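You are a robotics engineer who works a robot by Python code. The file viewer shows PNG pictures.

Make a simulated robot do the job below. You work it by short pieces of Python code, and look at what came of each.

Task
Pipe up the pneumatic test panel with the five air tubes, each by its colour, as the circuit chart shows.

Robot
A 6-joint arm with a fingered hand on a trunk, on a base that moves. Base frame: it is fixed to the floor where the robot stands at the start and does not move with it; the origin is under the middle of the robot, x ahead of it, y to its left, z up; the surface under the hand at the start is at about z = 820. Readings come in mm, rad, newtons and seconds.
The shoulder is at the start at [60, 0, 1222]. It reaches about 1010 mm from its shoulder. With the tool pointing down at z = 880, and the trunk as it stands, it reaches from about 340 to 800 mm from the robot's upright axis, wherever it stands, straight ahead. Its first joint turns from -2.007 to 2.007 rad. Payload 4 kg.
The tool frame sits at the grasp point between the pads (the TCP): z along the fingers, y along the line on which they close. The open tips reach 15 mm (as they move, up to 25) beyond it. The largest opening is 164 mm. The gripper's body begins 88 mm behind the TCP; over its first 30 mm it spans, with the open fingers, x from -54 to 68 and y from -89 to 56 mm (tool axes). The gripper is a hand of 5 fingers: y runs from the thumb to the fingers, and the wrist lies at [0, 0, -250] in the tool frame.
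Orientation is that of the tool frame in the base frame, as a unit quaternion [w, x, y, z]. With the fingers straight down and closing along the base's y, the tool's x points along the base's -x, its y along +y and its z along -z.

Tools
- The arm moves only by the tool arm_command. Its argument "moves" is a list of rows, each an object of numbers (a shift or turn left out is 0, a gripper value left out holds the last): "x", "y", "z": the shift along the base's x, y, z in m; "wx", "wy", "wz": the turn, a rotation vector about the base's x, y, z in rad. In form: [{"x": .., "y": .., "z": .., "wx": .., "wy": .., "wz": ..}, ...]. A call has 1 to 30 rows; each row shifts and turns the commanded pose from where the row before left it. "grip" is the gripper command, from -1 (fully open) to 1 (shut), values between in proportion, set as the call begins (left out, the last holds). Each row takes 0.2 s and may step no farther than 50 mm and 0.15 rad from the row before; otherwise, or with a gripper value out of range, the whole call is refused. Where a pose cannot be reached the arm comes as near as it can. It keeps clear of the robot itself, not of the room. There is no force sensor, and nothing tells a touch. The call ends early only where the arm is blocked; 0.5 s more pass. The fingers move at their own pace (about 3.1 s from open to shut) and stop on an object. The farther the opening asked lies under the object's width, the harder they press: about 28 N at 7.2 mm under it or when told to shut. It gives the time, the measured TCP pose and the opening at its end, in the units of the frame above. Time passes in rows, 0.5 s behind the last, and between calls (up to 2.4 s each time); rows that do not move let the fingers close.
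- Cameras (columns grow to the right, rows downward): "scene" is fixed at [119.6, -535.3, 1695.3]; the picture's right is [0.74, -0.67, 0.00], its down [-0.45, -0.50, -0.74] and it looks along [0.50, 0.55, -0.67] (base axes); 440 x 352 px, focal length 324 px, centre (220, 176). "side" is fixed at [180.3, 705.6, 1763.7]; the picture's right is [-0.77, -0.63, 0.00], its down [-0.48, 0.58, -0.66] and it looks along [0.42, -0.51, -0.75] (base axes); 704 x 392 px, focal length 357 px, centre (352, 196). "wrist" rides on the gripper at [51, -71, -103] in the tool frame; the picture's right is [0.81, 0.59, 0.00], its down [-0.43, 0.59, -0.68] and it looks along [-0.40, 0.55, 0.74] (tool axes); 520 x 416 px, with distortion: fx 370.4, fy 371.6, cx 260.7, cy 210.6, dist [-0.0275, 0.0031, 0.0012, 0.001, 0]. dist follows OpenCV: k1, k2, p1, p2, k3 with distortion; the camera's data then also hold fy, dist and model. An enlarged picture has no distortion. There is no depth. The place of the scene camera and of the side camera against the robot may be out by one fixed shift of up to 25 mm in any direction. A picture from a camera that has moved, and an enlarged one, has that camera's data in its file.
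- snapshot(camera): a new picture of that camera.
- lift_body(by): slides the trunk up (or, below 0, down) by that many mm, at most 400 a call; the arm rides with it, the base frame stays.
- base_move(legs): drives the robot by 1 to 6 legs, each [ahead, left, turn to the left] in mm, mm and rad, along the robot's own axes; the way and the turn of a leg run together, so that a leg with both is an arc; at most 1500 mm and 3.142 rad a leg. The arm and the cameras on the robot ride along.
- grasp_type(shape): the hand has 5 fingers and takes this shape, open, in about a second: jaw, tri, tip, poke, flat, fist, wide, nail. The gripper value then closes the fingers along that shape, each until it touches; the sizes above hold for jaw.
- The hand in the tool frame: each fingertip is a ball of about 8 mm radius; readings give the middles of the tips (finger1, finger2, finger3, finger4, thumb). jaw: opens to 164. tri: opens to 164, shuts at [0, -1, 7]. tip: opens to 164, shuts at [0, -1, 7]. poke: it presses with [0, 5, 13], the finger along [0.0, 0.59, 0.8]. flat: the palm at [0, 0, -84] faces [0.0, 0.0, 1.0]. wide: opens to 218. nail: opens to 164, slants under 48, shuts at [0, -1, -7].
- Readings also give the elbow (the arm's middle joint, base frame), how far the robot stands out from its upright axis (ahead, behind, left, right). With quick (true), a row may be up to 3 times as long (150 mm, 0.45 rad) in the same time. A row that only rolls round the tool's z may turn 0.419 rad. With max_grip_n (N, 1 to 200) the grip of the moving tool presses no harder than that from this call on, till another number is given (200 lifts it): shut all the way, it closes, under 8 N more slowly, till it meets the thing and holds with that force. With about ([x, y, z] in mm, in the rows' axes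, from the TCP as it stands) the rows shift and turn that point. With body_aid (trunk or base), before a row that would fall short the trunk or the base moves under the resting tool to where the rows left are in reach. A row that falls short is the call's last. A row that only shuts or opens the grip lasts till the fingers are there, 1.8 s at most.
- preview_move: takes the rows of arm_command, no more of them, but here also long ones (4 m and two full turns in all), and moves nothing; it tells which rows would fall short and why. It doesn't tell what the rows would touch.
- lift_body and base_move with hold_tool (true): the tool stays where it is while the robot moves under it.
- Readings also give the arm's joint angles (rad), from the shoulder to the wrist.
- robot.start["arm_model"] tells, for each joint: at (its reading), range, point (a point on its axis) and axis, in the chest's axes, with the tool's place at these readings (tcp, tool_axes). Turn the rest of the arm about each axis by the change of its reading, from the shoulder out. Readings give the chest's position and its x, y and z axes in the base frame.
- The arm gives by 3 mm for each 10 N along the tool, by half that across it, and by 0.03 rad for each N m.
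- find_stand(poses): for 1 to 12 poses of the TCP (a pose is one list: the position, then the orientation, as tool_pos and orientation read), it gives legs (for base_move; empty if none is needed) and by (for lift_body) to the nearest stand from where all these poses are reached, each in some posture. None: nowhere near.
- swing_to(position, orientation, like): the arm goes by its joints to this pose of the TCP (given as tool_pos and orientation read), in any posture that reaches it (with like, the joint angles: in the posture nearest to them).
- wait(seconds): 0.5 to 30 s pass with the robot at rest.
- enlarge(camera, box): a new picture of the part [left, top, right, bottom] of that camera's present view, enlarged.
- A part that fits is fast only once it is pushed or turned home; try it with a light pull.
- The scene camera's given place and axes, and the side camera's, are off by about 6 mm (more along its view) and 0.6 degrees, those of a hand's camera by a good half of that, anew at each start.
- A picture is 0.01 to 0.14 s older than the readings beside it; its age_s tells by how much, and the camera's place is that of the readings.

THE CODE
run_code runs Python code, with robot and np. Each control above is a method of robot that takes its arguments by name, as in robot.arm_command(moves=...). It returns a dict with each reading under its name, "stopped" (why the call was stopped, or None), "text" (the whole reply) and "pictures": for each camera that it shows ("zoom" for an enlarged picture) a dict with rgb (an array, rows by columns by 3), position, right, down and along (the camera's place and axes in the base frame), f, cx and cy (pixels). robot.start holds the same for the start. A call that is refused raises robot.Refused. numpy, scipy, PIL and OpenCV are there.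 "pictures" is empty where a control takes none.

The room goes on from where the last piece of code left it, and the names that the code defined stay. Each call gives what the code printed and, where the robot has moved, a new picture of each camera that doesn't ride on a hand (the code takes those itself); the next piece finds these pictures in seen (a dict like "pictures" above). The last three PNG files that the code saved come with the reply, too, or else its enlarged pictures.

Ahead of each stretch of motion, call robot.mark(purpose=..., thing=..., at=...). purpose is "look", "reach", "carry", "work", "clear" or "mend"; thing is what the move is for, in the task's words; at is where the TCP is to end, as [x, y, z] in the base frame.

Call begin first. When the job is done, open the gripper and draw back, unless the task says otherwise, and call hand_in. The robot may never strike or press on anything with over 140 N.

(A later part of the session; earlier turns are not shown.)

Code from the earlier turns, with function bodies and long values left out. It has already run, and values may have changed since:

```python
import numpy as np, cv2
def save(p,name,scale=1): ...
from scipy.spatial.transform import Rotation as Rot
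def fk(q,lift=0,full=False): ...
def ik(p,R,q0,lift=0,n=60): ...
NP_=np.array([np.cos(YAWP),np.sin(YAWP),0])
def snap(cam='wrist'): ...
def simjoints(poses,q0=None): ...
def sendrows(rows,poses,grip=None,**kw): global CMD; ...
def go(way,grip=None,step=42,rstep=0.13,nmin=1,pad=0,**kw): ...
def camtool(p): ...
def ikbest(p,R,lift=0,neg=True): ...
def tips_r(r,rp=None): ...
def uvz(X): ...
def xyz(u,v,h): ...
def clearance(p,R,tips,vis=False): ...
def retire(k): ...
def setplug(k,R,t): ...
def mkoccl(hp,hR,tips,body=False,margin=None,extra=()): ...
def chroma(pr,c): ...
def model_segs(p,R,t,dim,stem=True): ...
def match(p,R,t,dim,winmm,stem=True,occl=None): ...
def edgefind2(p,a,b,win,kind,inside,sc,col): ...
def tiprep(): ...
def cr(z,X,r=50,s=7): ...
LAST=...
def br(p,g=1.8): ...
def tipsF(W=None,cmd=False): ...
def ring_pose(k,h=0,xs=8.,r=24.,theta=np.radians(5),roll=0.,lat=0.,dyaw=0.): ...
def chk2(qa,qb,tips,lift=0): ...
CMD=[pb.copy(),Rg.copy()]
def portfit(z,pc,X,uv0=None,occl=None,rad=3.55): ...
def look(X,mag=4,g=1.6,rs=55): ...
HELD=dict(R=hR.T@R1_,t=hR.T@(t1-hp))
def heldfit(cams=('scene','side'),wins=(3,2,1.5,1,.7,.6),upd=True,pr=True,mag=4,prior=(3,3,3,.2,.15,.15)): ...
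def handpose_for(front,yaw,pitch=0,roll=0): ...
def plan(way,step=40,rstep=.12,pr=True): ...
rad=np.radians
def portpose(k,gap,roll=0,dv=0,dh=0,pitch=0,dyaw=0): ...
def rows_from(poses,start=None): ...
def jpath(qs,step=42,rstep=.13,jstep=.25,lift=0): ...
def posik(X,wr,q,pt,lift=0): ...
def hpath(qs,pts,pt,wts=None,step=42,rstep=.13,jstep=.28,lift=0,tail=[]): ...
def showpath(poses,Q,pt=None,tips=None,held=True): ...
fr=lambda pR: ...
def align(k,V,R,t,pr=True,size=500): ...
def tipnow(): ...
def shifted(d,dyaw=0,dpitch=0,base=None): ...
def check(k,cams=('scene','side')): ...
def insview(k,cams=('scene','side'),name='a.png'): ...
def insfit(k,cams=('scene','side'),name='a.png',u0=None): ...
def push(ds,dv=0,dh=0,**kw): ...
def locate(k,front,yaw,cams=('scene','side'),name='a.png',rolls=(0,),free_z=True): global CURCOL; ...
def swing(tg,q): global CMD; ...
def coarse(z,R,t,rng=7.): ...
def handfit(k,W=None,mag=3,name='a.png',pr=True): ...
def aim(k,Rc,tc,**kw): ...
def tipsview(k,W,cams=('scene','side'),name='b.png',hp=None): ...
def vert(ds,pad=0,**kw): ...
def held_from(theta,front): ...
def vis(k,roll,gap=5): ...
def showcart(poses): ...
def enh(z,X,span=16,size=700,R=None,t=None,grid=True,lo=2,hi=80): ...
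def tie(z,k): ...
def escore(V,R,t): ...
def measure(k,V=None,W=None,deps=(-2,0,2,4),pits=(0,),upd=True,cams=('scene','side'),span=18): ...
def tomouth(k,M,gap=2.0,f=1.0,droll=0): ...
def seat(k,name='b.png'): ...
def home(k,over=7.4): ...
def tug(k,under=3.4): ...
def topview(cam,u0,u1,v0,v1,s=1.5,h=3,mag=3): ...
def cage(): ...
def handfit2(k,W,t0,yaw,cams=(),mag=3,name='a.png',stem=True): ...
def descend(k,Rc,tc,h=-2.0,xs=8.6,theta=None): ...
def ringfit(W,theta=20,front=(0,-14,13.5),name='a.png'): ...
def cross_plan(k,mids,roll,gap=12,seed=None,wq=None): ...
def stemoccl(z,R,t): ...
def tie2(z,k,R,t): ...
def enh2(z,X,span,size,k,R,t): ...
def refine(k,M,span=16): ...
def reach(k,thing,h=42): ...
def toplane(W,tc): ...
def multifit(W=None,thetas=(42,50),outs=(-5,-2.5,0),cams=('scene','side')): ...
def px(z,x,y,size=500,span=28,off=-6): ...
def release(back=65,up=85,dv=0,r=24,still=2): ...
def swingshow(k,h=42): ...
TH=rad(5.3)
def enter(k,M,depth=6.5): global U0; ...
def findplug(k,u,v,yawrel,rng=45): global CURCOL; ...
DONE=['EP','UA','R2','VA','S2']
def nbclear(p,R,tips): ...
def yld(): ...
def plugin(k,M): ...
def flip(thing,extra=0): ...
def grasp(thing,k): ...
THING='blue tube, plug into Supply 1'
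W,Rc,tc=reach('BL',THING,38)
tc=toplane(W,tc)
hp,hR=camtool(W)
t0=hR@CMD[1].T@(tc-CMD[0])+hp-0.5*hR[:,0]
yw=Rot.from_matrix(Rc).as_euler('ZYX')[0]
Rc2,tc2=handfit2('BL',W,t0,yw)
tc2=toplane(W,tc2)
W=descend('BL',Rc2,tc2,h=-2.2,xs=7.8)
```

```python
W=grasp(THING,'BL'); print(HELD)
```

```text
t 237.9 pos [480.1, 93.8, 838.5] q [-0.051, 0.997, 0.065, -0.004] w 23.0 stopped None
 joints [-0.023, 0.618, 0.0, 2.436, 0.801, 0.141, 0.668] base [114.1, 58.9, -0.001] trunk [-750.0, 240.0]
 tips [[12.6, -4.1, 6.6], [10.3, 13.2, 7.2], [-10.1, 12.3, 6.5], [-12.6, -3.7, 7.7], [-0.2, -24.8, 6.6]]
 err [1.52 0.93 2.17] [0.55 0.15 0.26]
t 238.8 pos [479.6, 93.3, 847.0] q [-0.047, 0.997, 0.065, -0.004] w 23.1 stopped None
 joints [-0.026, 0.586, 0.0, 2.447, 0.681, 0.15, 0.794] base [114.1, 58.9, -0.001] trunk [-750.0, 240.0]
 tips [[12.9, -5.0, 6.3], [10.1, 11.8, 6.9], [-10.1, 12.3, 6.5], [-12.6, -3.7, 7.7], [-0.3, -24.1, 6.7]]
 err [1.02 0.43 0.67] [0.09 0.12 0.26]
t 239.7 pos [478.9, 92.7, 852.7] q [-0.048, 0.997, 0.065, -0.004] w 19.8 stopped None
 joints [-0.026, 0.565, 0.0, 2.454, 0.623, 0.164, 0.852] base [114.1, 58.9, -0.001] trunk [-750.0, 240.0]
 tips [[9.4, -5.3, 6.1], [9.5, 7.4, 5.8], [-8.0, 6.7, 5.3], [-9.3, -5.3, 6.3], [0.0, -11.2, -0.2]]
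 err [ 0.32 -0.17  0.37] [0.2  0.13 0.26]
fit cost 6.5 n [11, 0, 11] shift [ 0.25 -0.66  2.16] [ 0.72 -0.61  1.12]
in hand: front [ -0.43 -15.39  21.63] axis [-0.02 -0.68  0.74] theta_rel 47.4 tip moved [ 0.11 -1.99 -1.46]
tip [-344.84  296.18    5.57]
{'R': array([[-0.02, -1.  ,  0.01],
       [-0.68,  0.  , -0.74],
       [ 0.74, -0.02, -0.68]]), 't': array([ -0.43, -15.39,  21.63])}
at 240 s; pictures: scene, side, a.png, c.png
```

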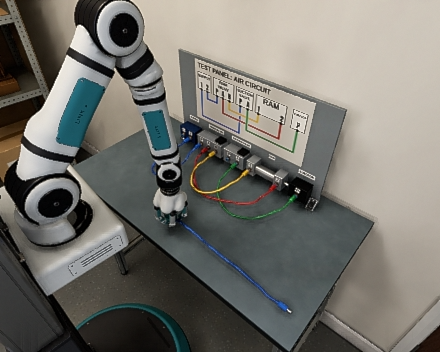

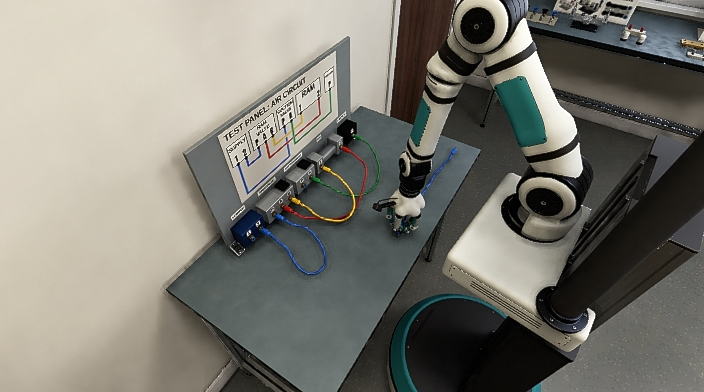

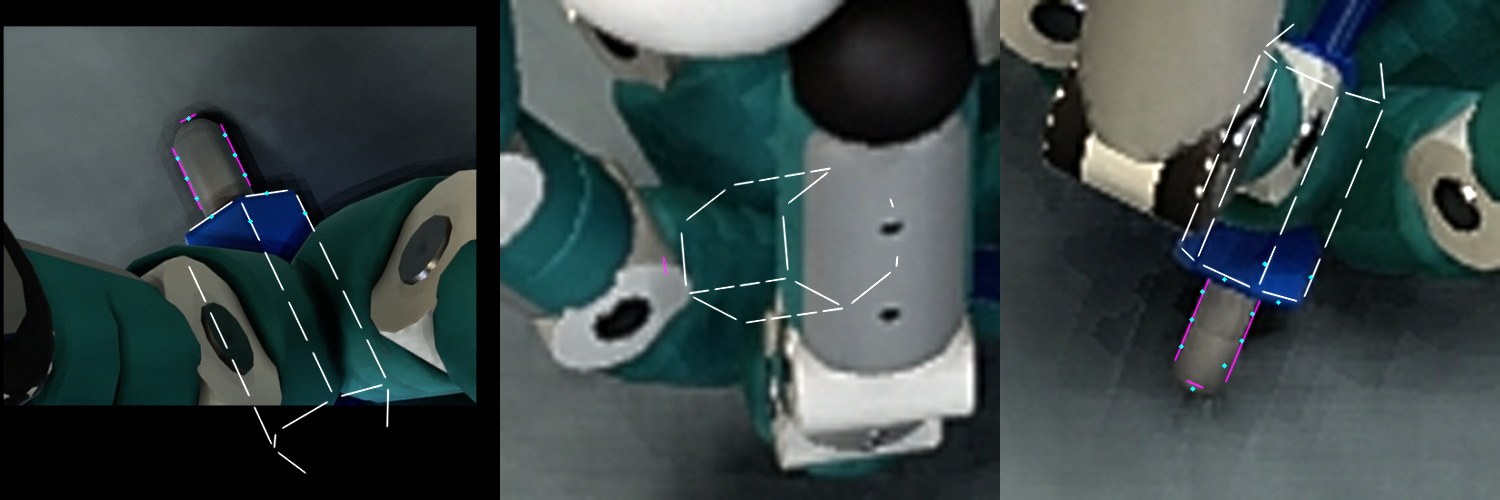

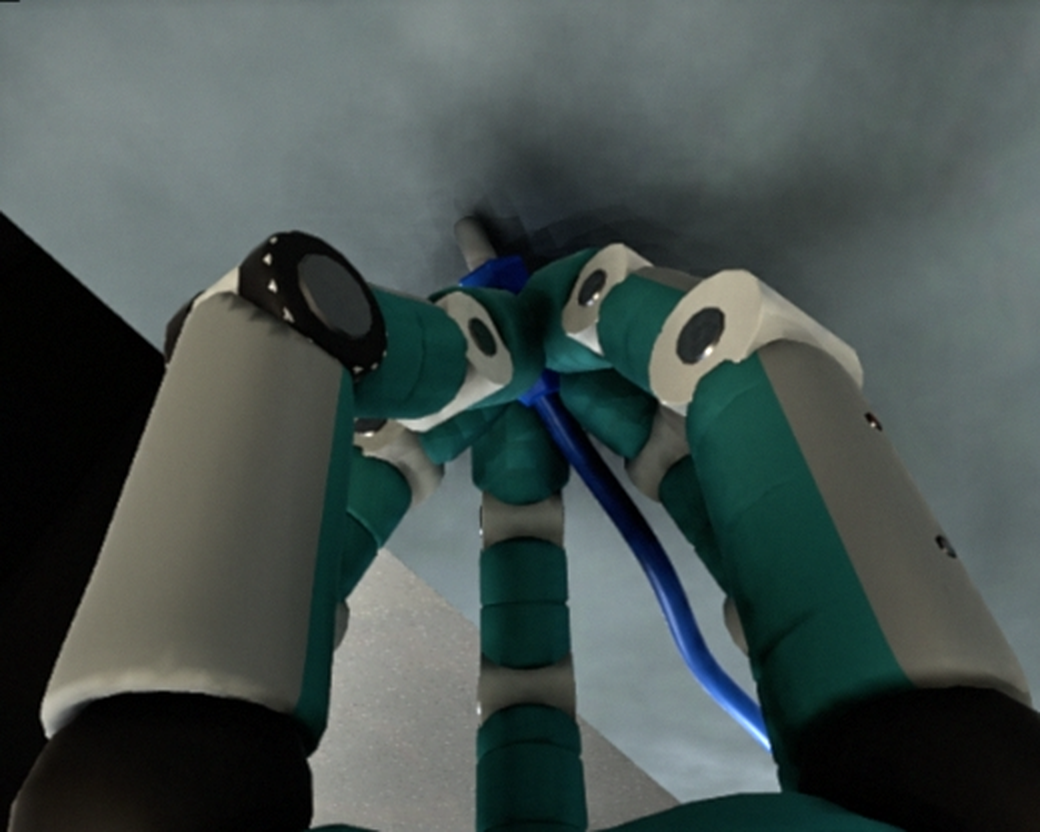

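```python
HELD.update(held_from(rad(51),[-1,-14.2,25]))
rows,poses=cross_plan('S1',[xyz(-328,365,82),xyz(-268,475,105),xyz(-170,550,102)],rad(-6))
print(len(rows)); print([nbclear(p,R,LAST['fingertips']) for p,R in poses[-5:]])
Q,m=simjoints(poses); print(m)
```

```text
[-345.  285.   24.] [98. 46.] [0.51 0.19 0.95] (292.4, 17, 33.0)
[-344.  291.   46.] [92. 46.] [0.46 0.21 1.12] (297.5, 0, 55.2)
[-338.  320.   65.] [85. 45.] [0.47 0.19 1.3 ] (298.7, 0, 74.5)
[-331.  353.   78.] [79. 44.] [0.48 0.16 1.46] (298.6, 0, 86.7)
[-320.  388.   89.] [71. 42.] [0.49 0.11 1.65] (295.7, 0, 96.1)
[-305.  420.   97.] [64. 38.] [0.51 0.05 1.82] (289.2, 0, 103.0)
[-287.  449.  103.] [58. 35.] [ 0.54 -0.01  1.98] (278.0, 1, 106.7)
[-268.  474.  105.] [52. 31.] [ 0.57 -0.08  2.11] (264.3, 1, 107.0)
[-248.  497.  105.] [46. 27.] [ 0.6  -0.14  2.23] (248.1, 1, 105.0)
[-224.  519.  104.] [41. 23.] [ 0.63 -0.21  2.34] (229.7, 1, 102.6)
[-198.  537.  103.] [36. 19.] [ 0.67 -0.28  2.43] (207.3, 1, 99.8)
[-172.  549.  102.] [31. 15.] [ 0.71 -0.35  2.5 ] (183.4, 2, 96.8)
[-144.  556.   97.] [26. 12.] [ 0.75 -0.42  2.56] (156.4, 2, 89.7)
[-110.  560.   86.] [20.  8.] [ 0.81 -0.49  2.61] (123.1, 2, 76.0)
[-76. 563.  74.] [15.  5.] [ 0.87 -0.55  2.63] (87.9, 2, 60.6)
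[-42. 565.  61.] [10.  1.] [ 0.99 -0.61  2.59] (53.6, 2, 45.8)
[-25. 565.  55.] [7. 0.] [ 1.07 -0.64  2.54] (37.0, 11, 38.2)
would fall short: row 5, 8, 9, 10 (row 5: joint 3 at its end (1 is at the shoulder); short by 11.0 mm and 0.035 rad; another posture of the arm reache
17
[{}, {}, {}, {'S2': (np.float64(31.2), np.float64(10.4))}, {'S2': (np.float64(18.7), np.float64(6.4))}]
[ 1.19  0.59 -0.    1.79  0.78  0.37]
at 241 s; pictures: scene, side
```

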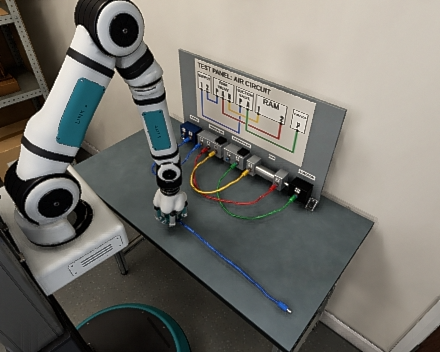

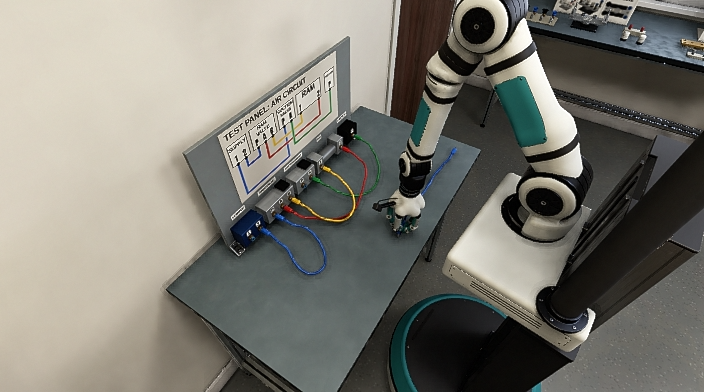

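```python
import io,contextlib
for mids in ([(-305,370,66),(-238,478,88),(-150,550,95)],[(-295,365,68),(-220,475,92),(-140,548,95)],[(-310,390,60),(-245,500,82),(-155,560,92)]):
    with contextlib.redirect_stdout(io.StringIO()):
        rows,poses=cross_plan('S1',[xyz(*m_) for m_ in mids],rad(-6))
    Q,m=simjoints(poses); print(mids,len(rows),m,Q[:,3].round(2),robot.preview_move(moves=rows)['text'][:60])
```

```text
[(-305, 370, 66), (-238, 478, 88), (-150, 550, 95)] 17 [1.19 0.69 0.06 1.79 0.78 0.37] [2.46 2.49 2.5  2.49 2.49 2.47 2.46 2.43 2.4  2.36 2.31 2.25 2.18 2.09 1.98 1.85 1.77] every row is in reach
fingertips at the last pose, as now be
[(-295, 365, 68), (-220, 475, 92), (-140, 548, 95)] 17 [1.19 0.69 0.07 1.79 0.78 0.37] [2.46 2.49 2.5  2.49 2.47 2.46 2.45 2.43 2.4  2.36 2.31 2.25 2.18 2.09 1.98 1.84 1.77] every row is in reach
fingertips at the last pose, as now be
[(-310, 390, 60), (-245, 500, 82), (-155, 560, 92)] 17 [1.19 0.72 0.06 1.79 0.78 0.37] [2.47 2.49 2.5  2.49 2.48 2.47 2.45 2.42 2.39 2.35 2.3  2.24 2.18 2.09 1.98 1.85 1.77] every row is in reach
fingertips at the last pose, as now be
at 241 s; pictures: scene, side
```

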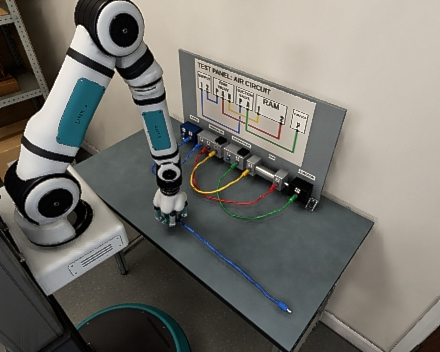

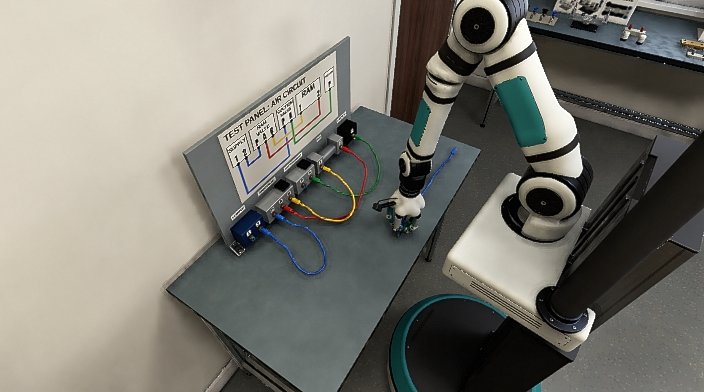

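```python
with contextlib.redirect_stdout(io.StringIO()):
    rows,poses=cross_plan('S1',[xyz(*m_) for m_ in [(-305,370,66),(-238,478,88),(-150,550,95)]],rad(-6))
robot.mark(purpose='carry',thing=THING,at=[float(x) for x in poses[-1][0]])
r=sendrows(rows,poses); CURCOL='B'
M=measure('S1',deps=(-3,-1.5,0,1.5,3))
```

```text
t 244.9 pos [733.5, 421.7, 879.5] q [-0.292, 0.689, -0.58, 0.321] w 19.0 stopped None
 joints [-0.766, 0.958, 0.0, 1.778, 1.065, -0.639, 2.553] base [114.1, 58.9, -0.001] trunk [-750.0, 240.0]
 tips [[9.8, -6.1, 6.3], [9.3, 7.1, 5.0], [-8.3, 6.1, 5.2], [-10.7, -4.7, 4.5], [0.4, -10.6, 0.6]]
 err [0.8  1.01 0.58] [ 0.07 -0.2   0.21]
  start -3 0 score [26.1 12.3 16.2] d [12.14  0.05 -0.46] yaw,pitch 2.7 -1.2
  start -1.5 0 score [26.2 13.7 21.4] d [11.94 -0.09 -0.1 ] yaw,pitch 2.8 -1.3
  start 0 0 score [26.2 13.6 21.4] d [11.92 -0.09 -0.1 ] yaw,pitch 2.8 -1.4
  start 1.5 0 score [26.2 13.5 22. ] d [11.83 -0.12 -0.03] yaw,pitch 2.8 -1.8
  start 3 0 score [26.2 11.5 17.6] d [11.66 -0.21  0.32] yaw,pitch 2.7 -1.8
tied [([0.7, -2.7, -0.5], np.float64(0.98), 40), ([-0.1, -0.1, -0.1], np.float64(0.9), 40), ([0.0, -0.0, 0.0], np.float64(0.95), 40)]
in hand [ -1.8  -13.87  25.72] [-0.04 -0.66  0.75] theta 48.9
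hole-tip (u,v,h) [11.83 -0.12 -0.03] dyaw 2.8 pitch -1.8
at 245 s; pictures: scene, side, a.png
```

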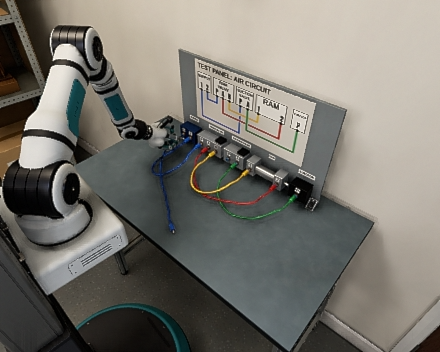

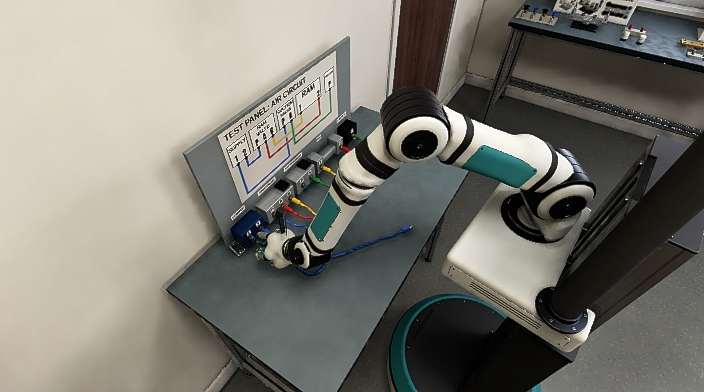

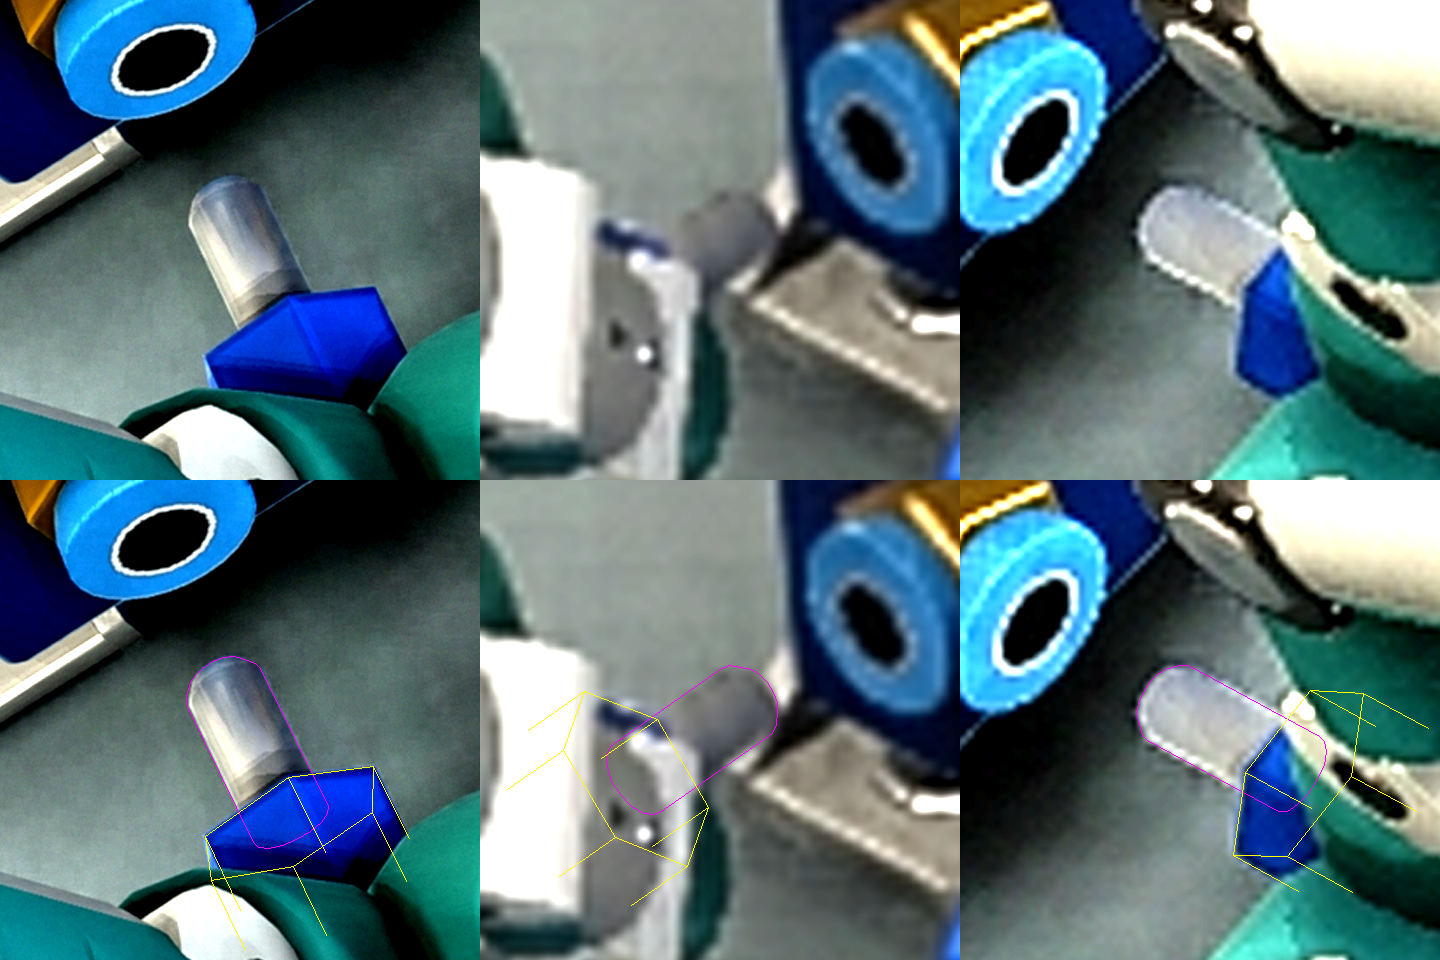

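```python
tg=tomouth('S1',M,f=.85,gap=3); print(nbclear(tg[0]+15.9*NP_,tg[1],LAST['fingertips']))
robot.mark(purpose='carry',thing=THING,at=[float(x) for x in tg[0]])
r=go([tg],nmin=2)
M=measure('S1',deps=(-2,-1,0,1,2)); M=refine('S1',M)
```

```text
joints [ 1.2  -0.61  2.44] home [ 1.22 -0.59  2.38] retreat [ 1.32 -0.62  2.36] clear home (12.1, 2, 40.3) (5.6, 14, 29.3)
{'S2': (np.float64(9.8), np.float64(3.1))}
t 245.8 pos [740.9, 423.8, 878.6] q [-0.276, 0.682, -0.598, 0.317] w 19.0 stopped None
 joints [-0.764, 0.967, 0.0, 1.726, 1.185, -0.613, 2.457] base [114.1, 58.9, -0.001] trunk [-750.0, 240.0]
 tips [[9.8, -6.1, 6.3], [9.3, 7.1, 5.0], [-8.3, 6.1, 5.2], [-10.7, -4.7, 4.5], [0.4, -10.6, 0.6]]
 err [-0.5   0.48 -1.42] [ 0.13 -0.03  0.23]
  start -2 0 score [29.  11.5 19.5] d [ 2.83 -0.05  0.46] yaw,pitch -0.1 -1.4
  start -1 0 score [29.  11.6 19.3] d [ 2.81 -0.05  0.46] yaw,pitch -0.1 -1.5
  start 0 0 score [29.  11.7 19.1] d [ 2.8  -0.05  0.46] yaw,pitch -0.1 -1.6
  start 1 0 score [28.8 13.6 16. ] d [ 2.67 -0.1   0.6 ] yaw,pitch -0.1 -2.0
  start 2 0 score [29.1 10.9 12.2] d [ 2.23 -0.41  1.37] yaw,pitch 0.1 -2.3
tied [([0.9, -0.8, 0.2], np.float64(0.98), 40), ([-0.0, -0.1, -0.1], np.float64(0.92), 40), ([0.0, -0.0, 0.0], np.float64(0.96), 40)]
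in hand [ -1.78 -13.91  25.93] [-0.03 -0.67  0.74] theta 47.8
hole-tip (u,v,h) [ 2.83 -0.05  0.46] dyaw -0.1 pitch -1.4
  retie [0. 0. 0.] 1.01 32
refined hole-tip [ 2.84 -0.06  0.42] dyaw -0.0 pitch -1.4 [29.  13.9 19.4]
at 246 s; pictures: scene, side, a.png
```

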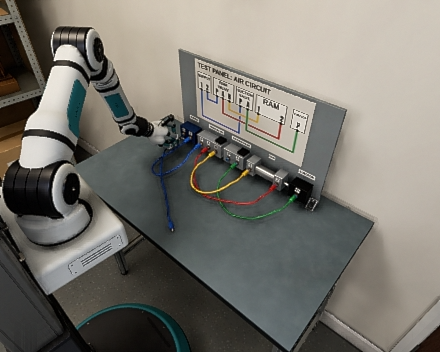

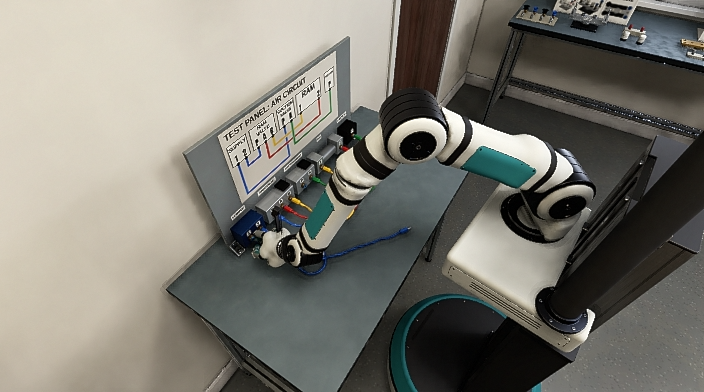

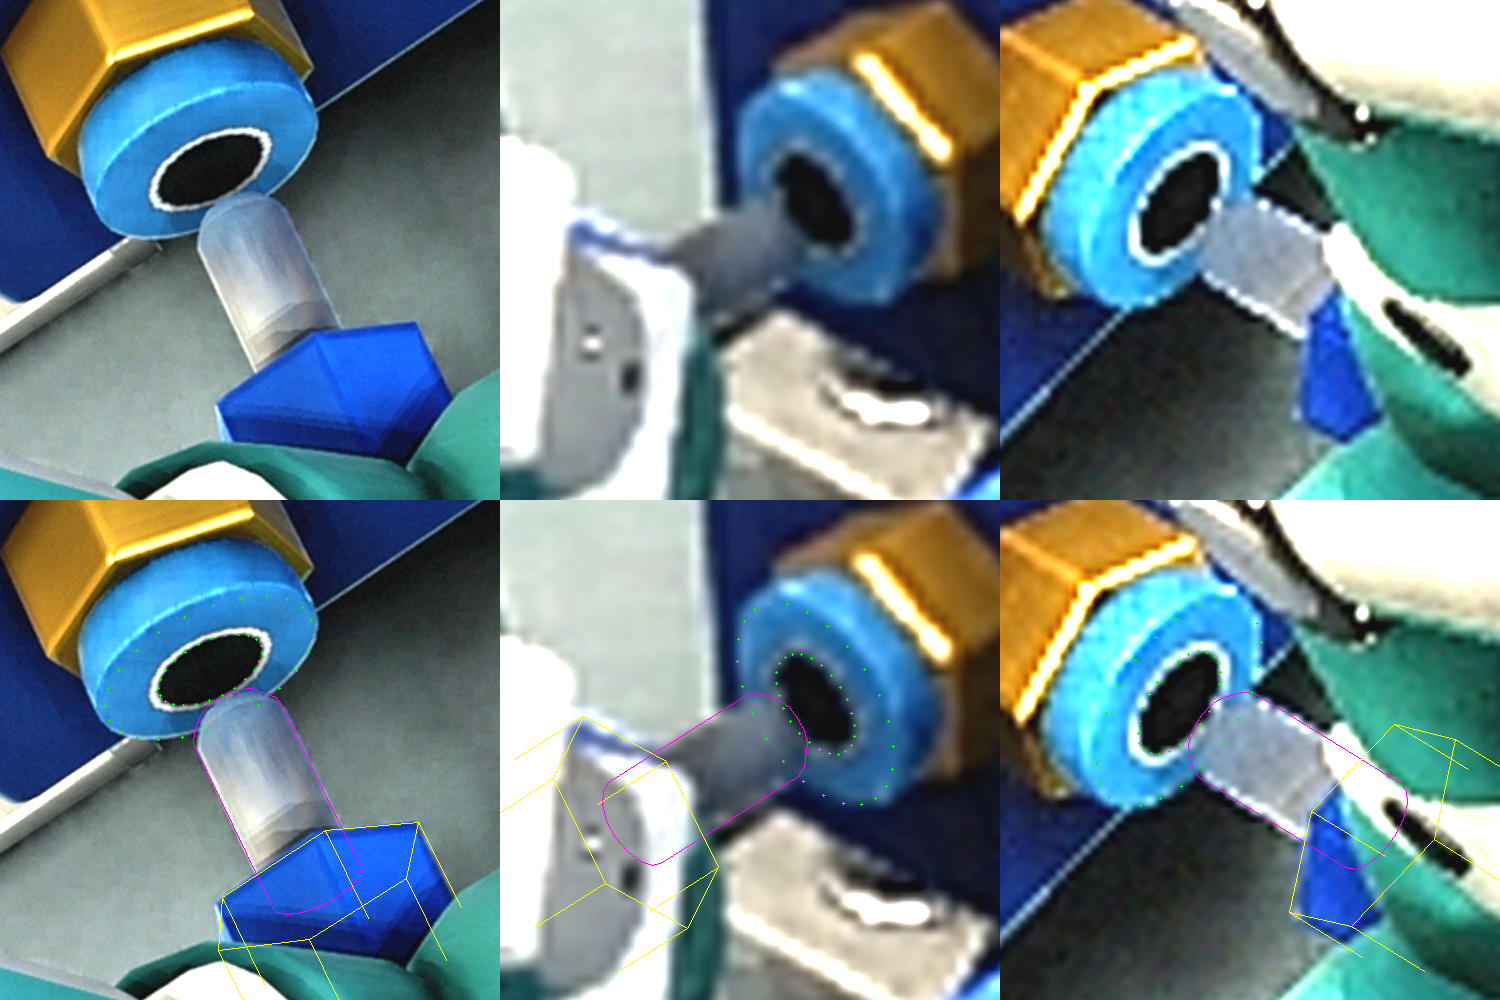

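```python
plugin('S1',M)
```

```text
t 247.1 pos [750.8, 424.2, 880.2] q [-0.276, 0.682, -0.598, 0.319] w 18.9 stopped None
 joints [-0.752, 0.979, 0.0, 1.698, 1.192, -0.602, 2.435] base [114.0, 58.9, -0.001] trunk [-750.0, 240.0]
 tips [[9.8, -6.1, 6.3], [9.3, 7.1, 5.0], [-8.3, 6.1, 5.2], [-10.7, -4.7, 4.5], [0.4, -10.6, 0.6]]
 err [ 0.12 -0.17 -0.24] [-0.01 -0.19  0.17]
 in hand shift (plug axes) [ 0.06  0.2  -0.31] commanded past contact -6.4 yield -0.1
t 248.3 pos [757.1, 424.1, 879.9] q [-0.274, 0.683, -0.598, 0.317] w 18.8 stopped None
 joints [-0.742, 0.99, 0.0, 1.669, 1.22, -0.585, 2.393] base [114.0, 58.9, -0.001] trunk [-750.0, 240.0]
 tips [[10.2, -4.9, 5.7], [9.0, 7.5, 5.8], [-7.7, 7.0, 5.2], [-10.7, -4.7, 4.5], [0.0, -9.3, -0.8]]
 err [-7.28 -1.89 -0.54] [-0.06  0.14  0.22]
 in hand shift (plug axes) [-0.03  0.33  0.28] commanded past contact 7.4 yield 7.5
t 249.1 pos [757.7, 425.7, 879.9] q [-0.276, 0.681, -0.599, 0.318] w 18.4 stopped None
 joints [-0.747, 0.981, 0.0, 1.684, 1.206, -0.593, 2.414] base [114.5, 59.0, -0.001] trunk [-750.0, 240.0]
 tips [[9.5, -6.7, 6.1], [9.2, 7.0, 4.5], [-8.1, 5.5, 4.6], [-10.7, -4.7, 4.5], [0.0, -10.7, 0.2]]
 err [ 4.04  0.98 -0.54] [ 0.13 -0.11  0.05]
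 in hand shift (plug axes) [-0.02  0.19 -0.2 ] commanded past contact -3.4 yield -4.1
at 249 s; pictures: scene, side, c.png, a.png, b.png
```

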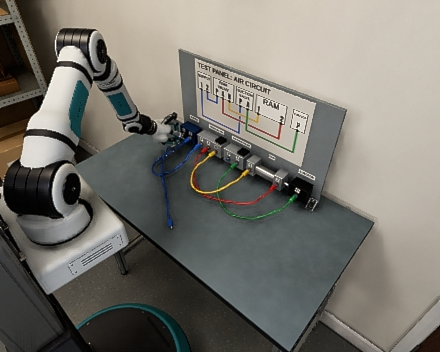

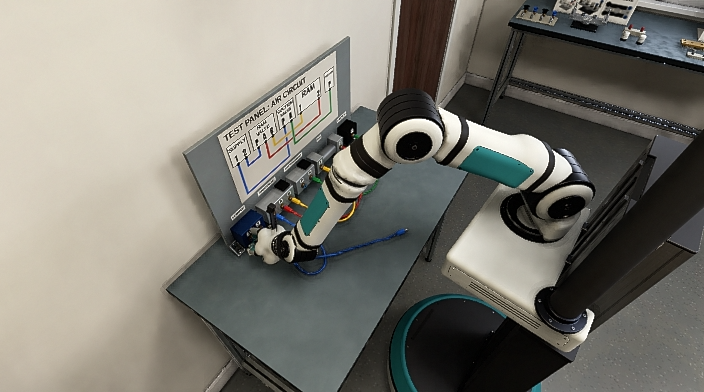

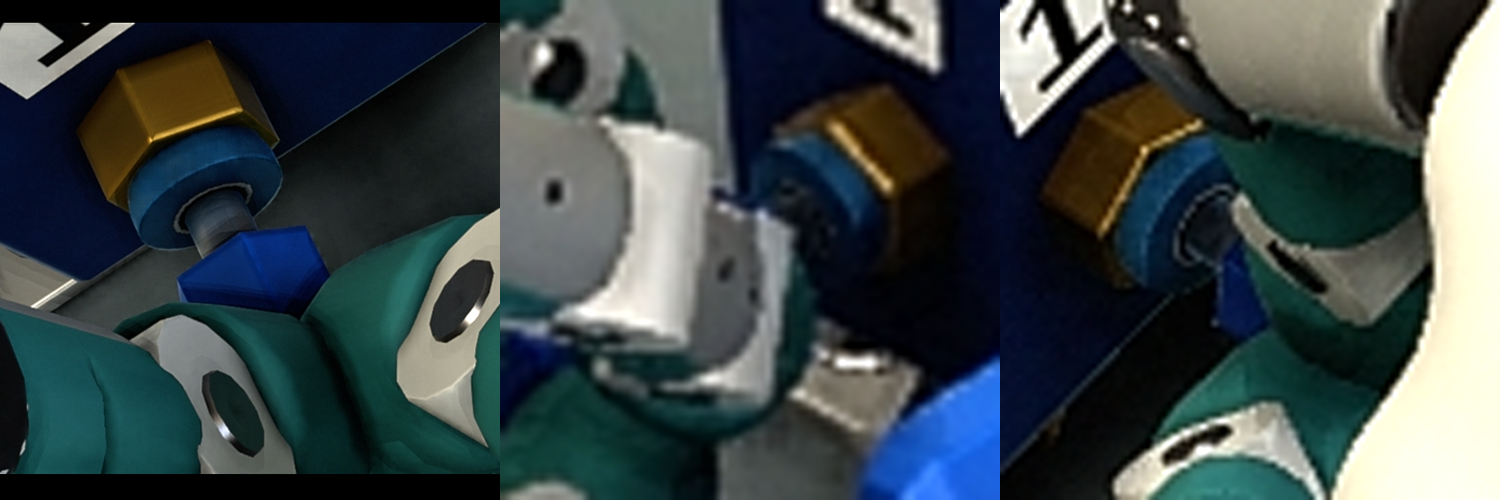

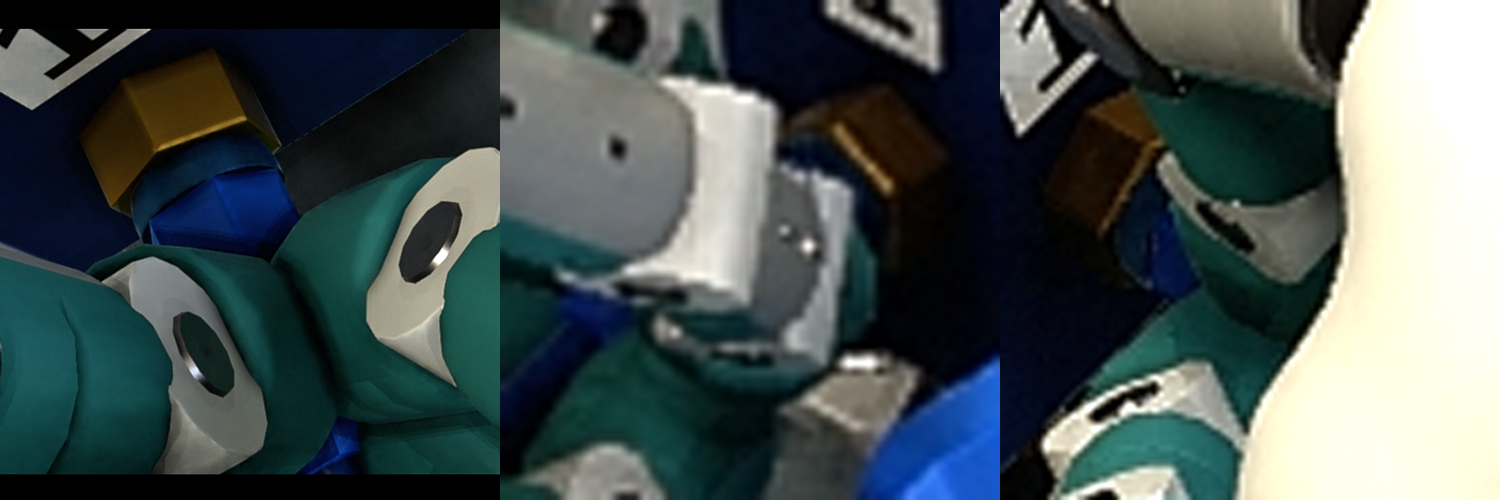

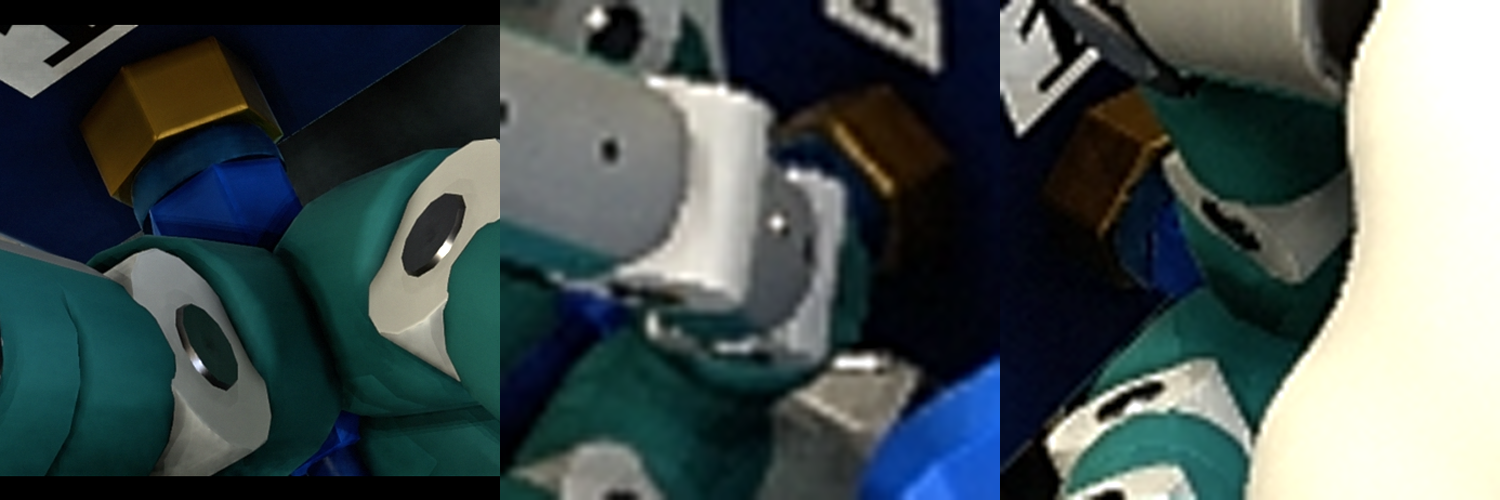

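```python
r=release(70,95,-10); DONE.append('S1')
W,V=insview('S1',name='c.png')
save(np.hstack([topview('side',-430,20,100,650,1.4),topview('scene',-430,20,100,650,1.4)]),'b.png')
```

```text
margins [1.11 1.   0.61 1.51 0.78 0.58]
t 251.8 pos [685.0, 420.1, 974.4] q [-0.275, 0.682, -0.598, 0.318] w 32.4 stopped None
 joints [-0.84, 0.677, 0.0, 1.958, 1.349, -0.625, 2.339] base [114.1, 58.9, -0.001] trunk [-750.0, 240.0]
 tips [[22.7, -7.4, 6.3], [14.1, 20.3, 5.7], [-14.9, 19.7, 6.6], [-23.7, -6.9, 7.2], [-0.1, -24.2, 6.0]]
 err [ 1.34 -0.43  0.01] [-0.02 -0.04  0.16]
at 252 s; pictures: scene, side, c.png, b.png
```

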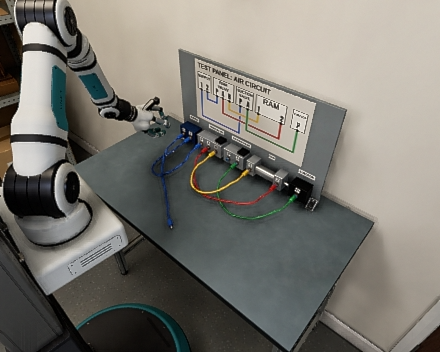

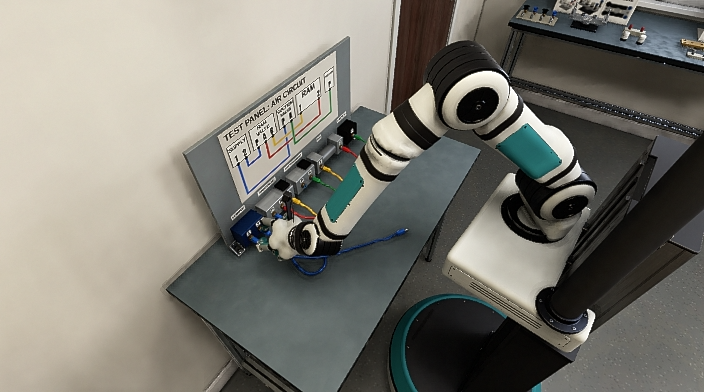

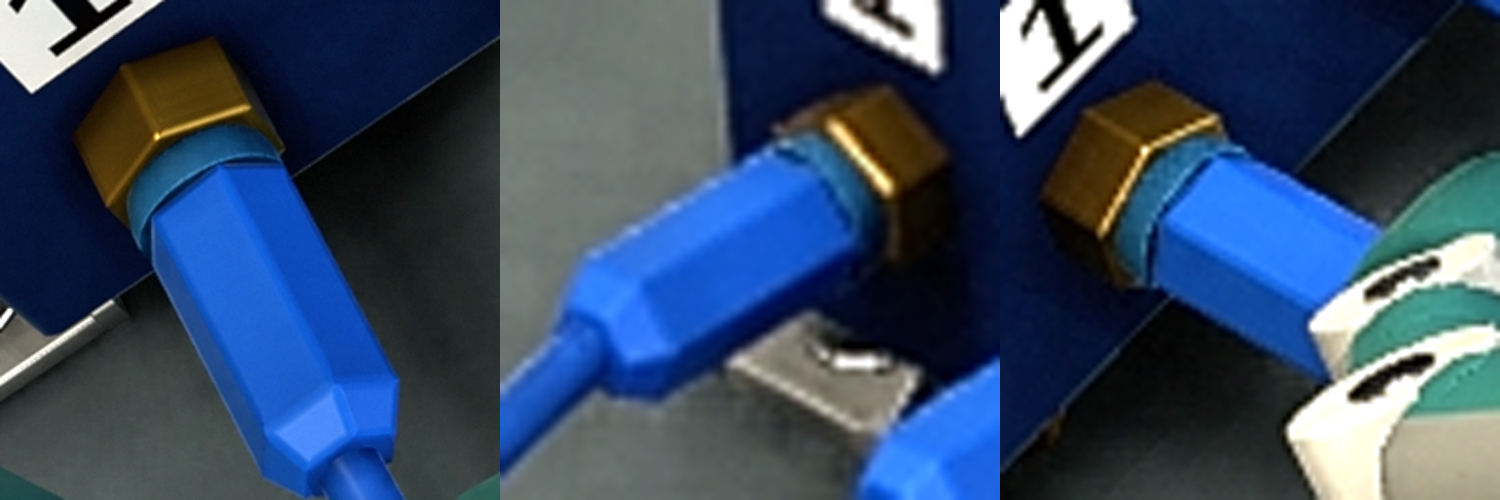

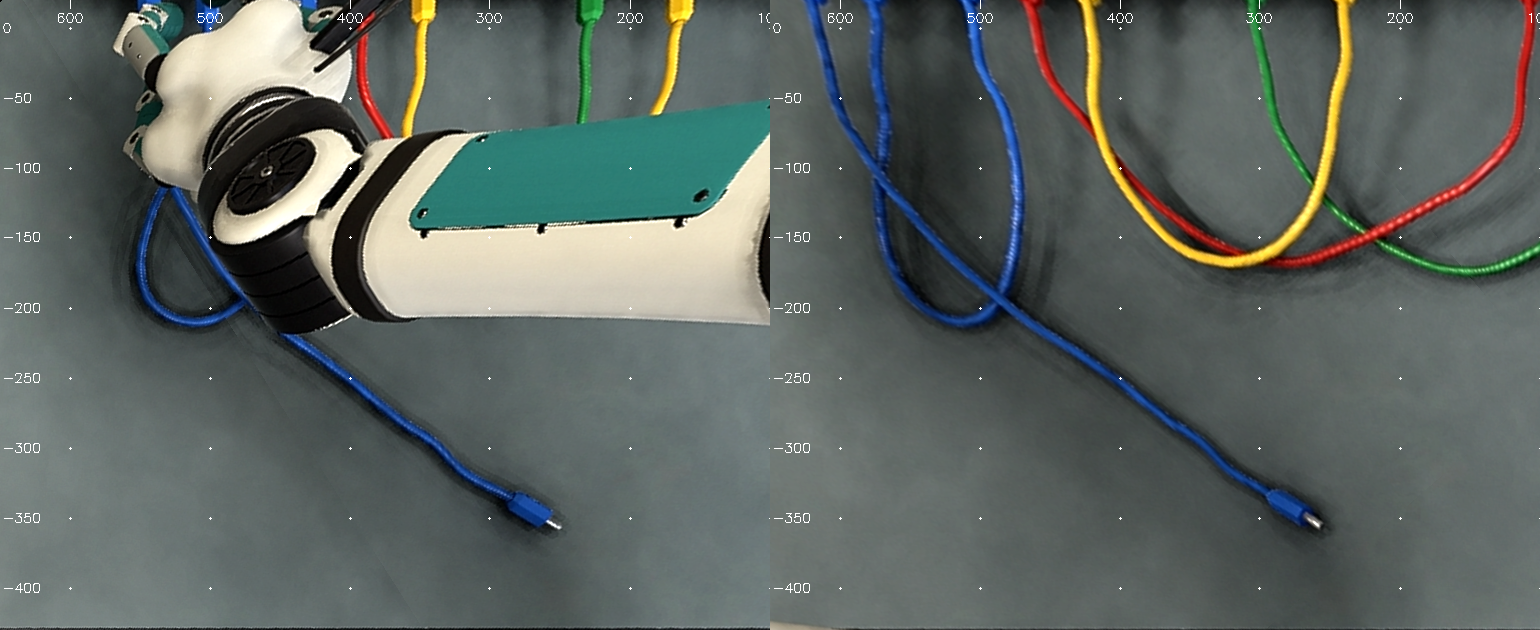

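```python
R,t=findplug('BR',-343,274,rad(-122))
for h in (38,20,-2.2,14,40):
    tg=ring_pose('BR',h=h,theta=TH); print(h,ikbest(*tg,neg=False).round(2),ikbest(*tg,neg=True).round(2))
print(LAST['joint angles'])
```

```text
scene [-342.09  278.73] -120.77622040205942 459.75
side [-343.99  276.47] -119.94047062576273 520.25
fit cost 7.4 n [30, 24] shift [0.06 0.04 0.17] [ 0.77 -0.4  -0.26]
BR front [472.5   87.81 826.32] uvz [-350.91  264.64    7.05] ypr [-114.59   -0.45    5.2 ]
38 [-0.19  0.5   0.    2.44 -0.29  0.27 -0.67] [-0.19  0.5   0.    2.44  2.85 -0.27  2.47]
20 [-0.19  0.56  0.    2.42 -0.34  0.23 -0.61] [-0.19  0.56  0.    2.42  2.8  -0.23  2.53]
-2.2 [-0.19  0.64  0.    2.4  -0.44  0.18 -0.51] [-0.19  0.64  0.    2.4   2.7  -0.18  2.63]
14 [-0.19  0.58  0.    2.41 -0.36  0.21 -0.59] [-0.19  0.58  0.    2.42  2.78 -0.21  2.55]
40 [-0.19  0.49  0.    2.44 -0.28  0.27 -0.67] [-0.19  0.49  0.    2.44  2.86 -0.27  2.47]
[-0.84, 0.677, 0.0, 1.958, 1.349, -0.625, 2.339]
at 252 s; pictures: a.png
```

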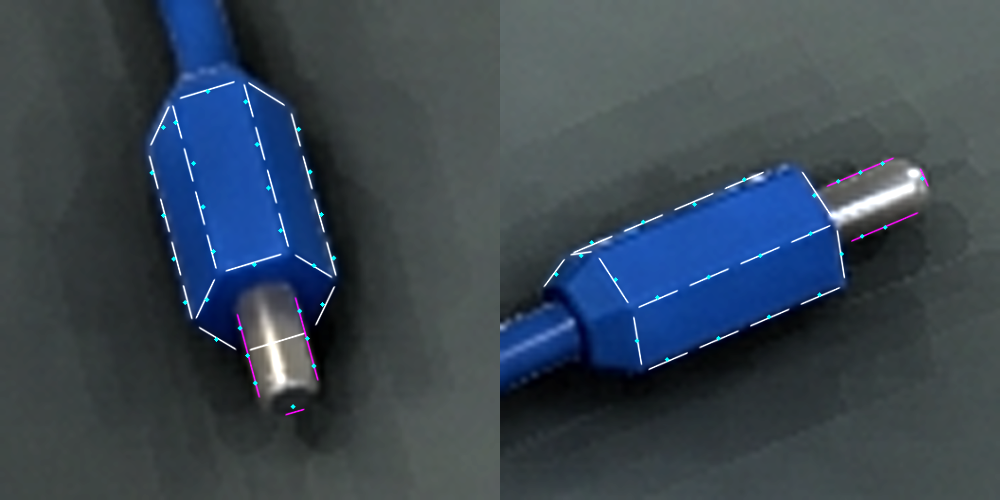

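```python
tgH=ring_pose('BR',h=36,theta=rad(8)); qh=ikbest(*tgH,neg=True); qh[4]%=2*np.pi; print(qh)
qa=np.array(LAST['joint angles']); print(chk2(qa,qh,tips_r(24)))
for s in np.linspace(0,1,9):
    p,R_=fk(qa+(qh-qa)*s); print(uvz(p).round(),clearance(p,R_,tips_r(24)))
print(robot.start['arm_model'] if False else '')
# descent and lift
q=qh
for h,th in ((36,8),(28,7.3),(17,6.3),(7.3,5.3),(2.8,5.3),(-2.2,5.3),(7,5.3),(14,5.3)):
    q,e=ik(*ring_pose('BR',h=h,theta=rad(th),xs=7.8),q); print(h,q.round(2))
```

```text
[-0.22  0.52  0.    2.42  2.78 -0.31  2.58]
(113.6, 38.5, 54, 0)
[-102.  569.  158.] (115.9, 11, 126.2)
[-120.  503.  133.] (115.4, 14, 106.1)
[-146.  445.  112.] (126.5, 11, 86.5)
[-178.  397.   95.] (144.5, 10, 70.1)
[-213.  358.   81.] (170.5, 10, 57.6)
[-248.  329.   71.] (197.8, 9, 48.8)
[-283.  307.   63.] (227.4, 9, 43.1)
[-314.  291.   59.] (260.9, 9, 39.9)
[-342.  279.   56.] (281.2, 6, 38.5)

36 [-0.22  0.52  0.    2.42  2.78 -0.31  2.58]
28 [-0.22  0.54  0.    2.41  2.77 -0.28  2.58]
17 [-0.2   0.57  0.    2.41  2.76 -0.24  2.58]
7.3 [-0.19  0.61  0.    2.41  2.75 -0.2   2.58]
2.8 [-0.19  0.62  0.    2.4   2.73 -0.19  2.6 ]
-2.2 [-0.19  0.64  0.    2.4   2.71 -0.18  2.63]
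7 [-0.19  0.61  0.    2.41  2.75 -0.2   2.58]
14 [-0.19  0.58  0.    2.41  2.78 -0.21  2.55]
at 252 s; pictures: none, as the robot has not moved
```

```python
THING='blue tube, plug into Suction valve P'; CURCOL='B'
robot.mark(purpose='reach',thing=THING,at=[float(x) for x in ring_pose('BR',-2,theta=TH)[0]])
r=swing(tgH,qh); W=snap(); Rc,tc=handfit('BR',W); save(W,'c.png',2); tc=toplane(W,tc); print(tc,uvz(tc))
```

```text
t 254.8 pos [479.2, 103.6, 876.5] q [-0.015, 0.213, 0.974, -0.07] w 32.4 stopped None
 joints [-0.225, 0.51, 0.0, 2.421, 2.775, -0.318, 2.583] base [114.1, 58.9, -0.001] trunk [-750.0, 240.0]
 tips [[22.7, -7.4, 6.3], [14.1, 20.3, 5.7], [-14.9, 19.7, 6.6], [-23.7, -6.9, 7.2], [-0.1, -24.2, 6.0]]
 err [-0.27  0.56  1.1 ] [-0.21  0.06 -0.08]
fit cost 7.3 n [15] shift [-0.18 -0.49  0.18] [-5.27  0.18  0.04]
 vs fixed cams: as read [-0.23 -0.81  0.08] in commanded frame [ 1.24 -0.06 -0.84] ypr [-114.44    0.4    -0.1 ] was yaw -114.6
[473.41  87.66 825.72] [-350.02  264.38    6.45]
at 255 s; pictures: scene, side, a.png, c.png
```

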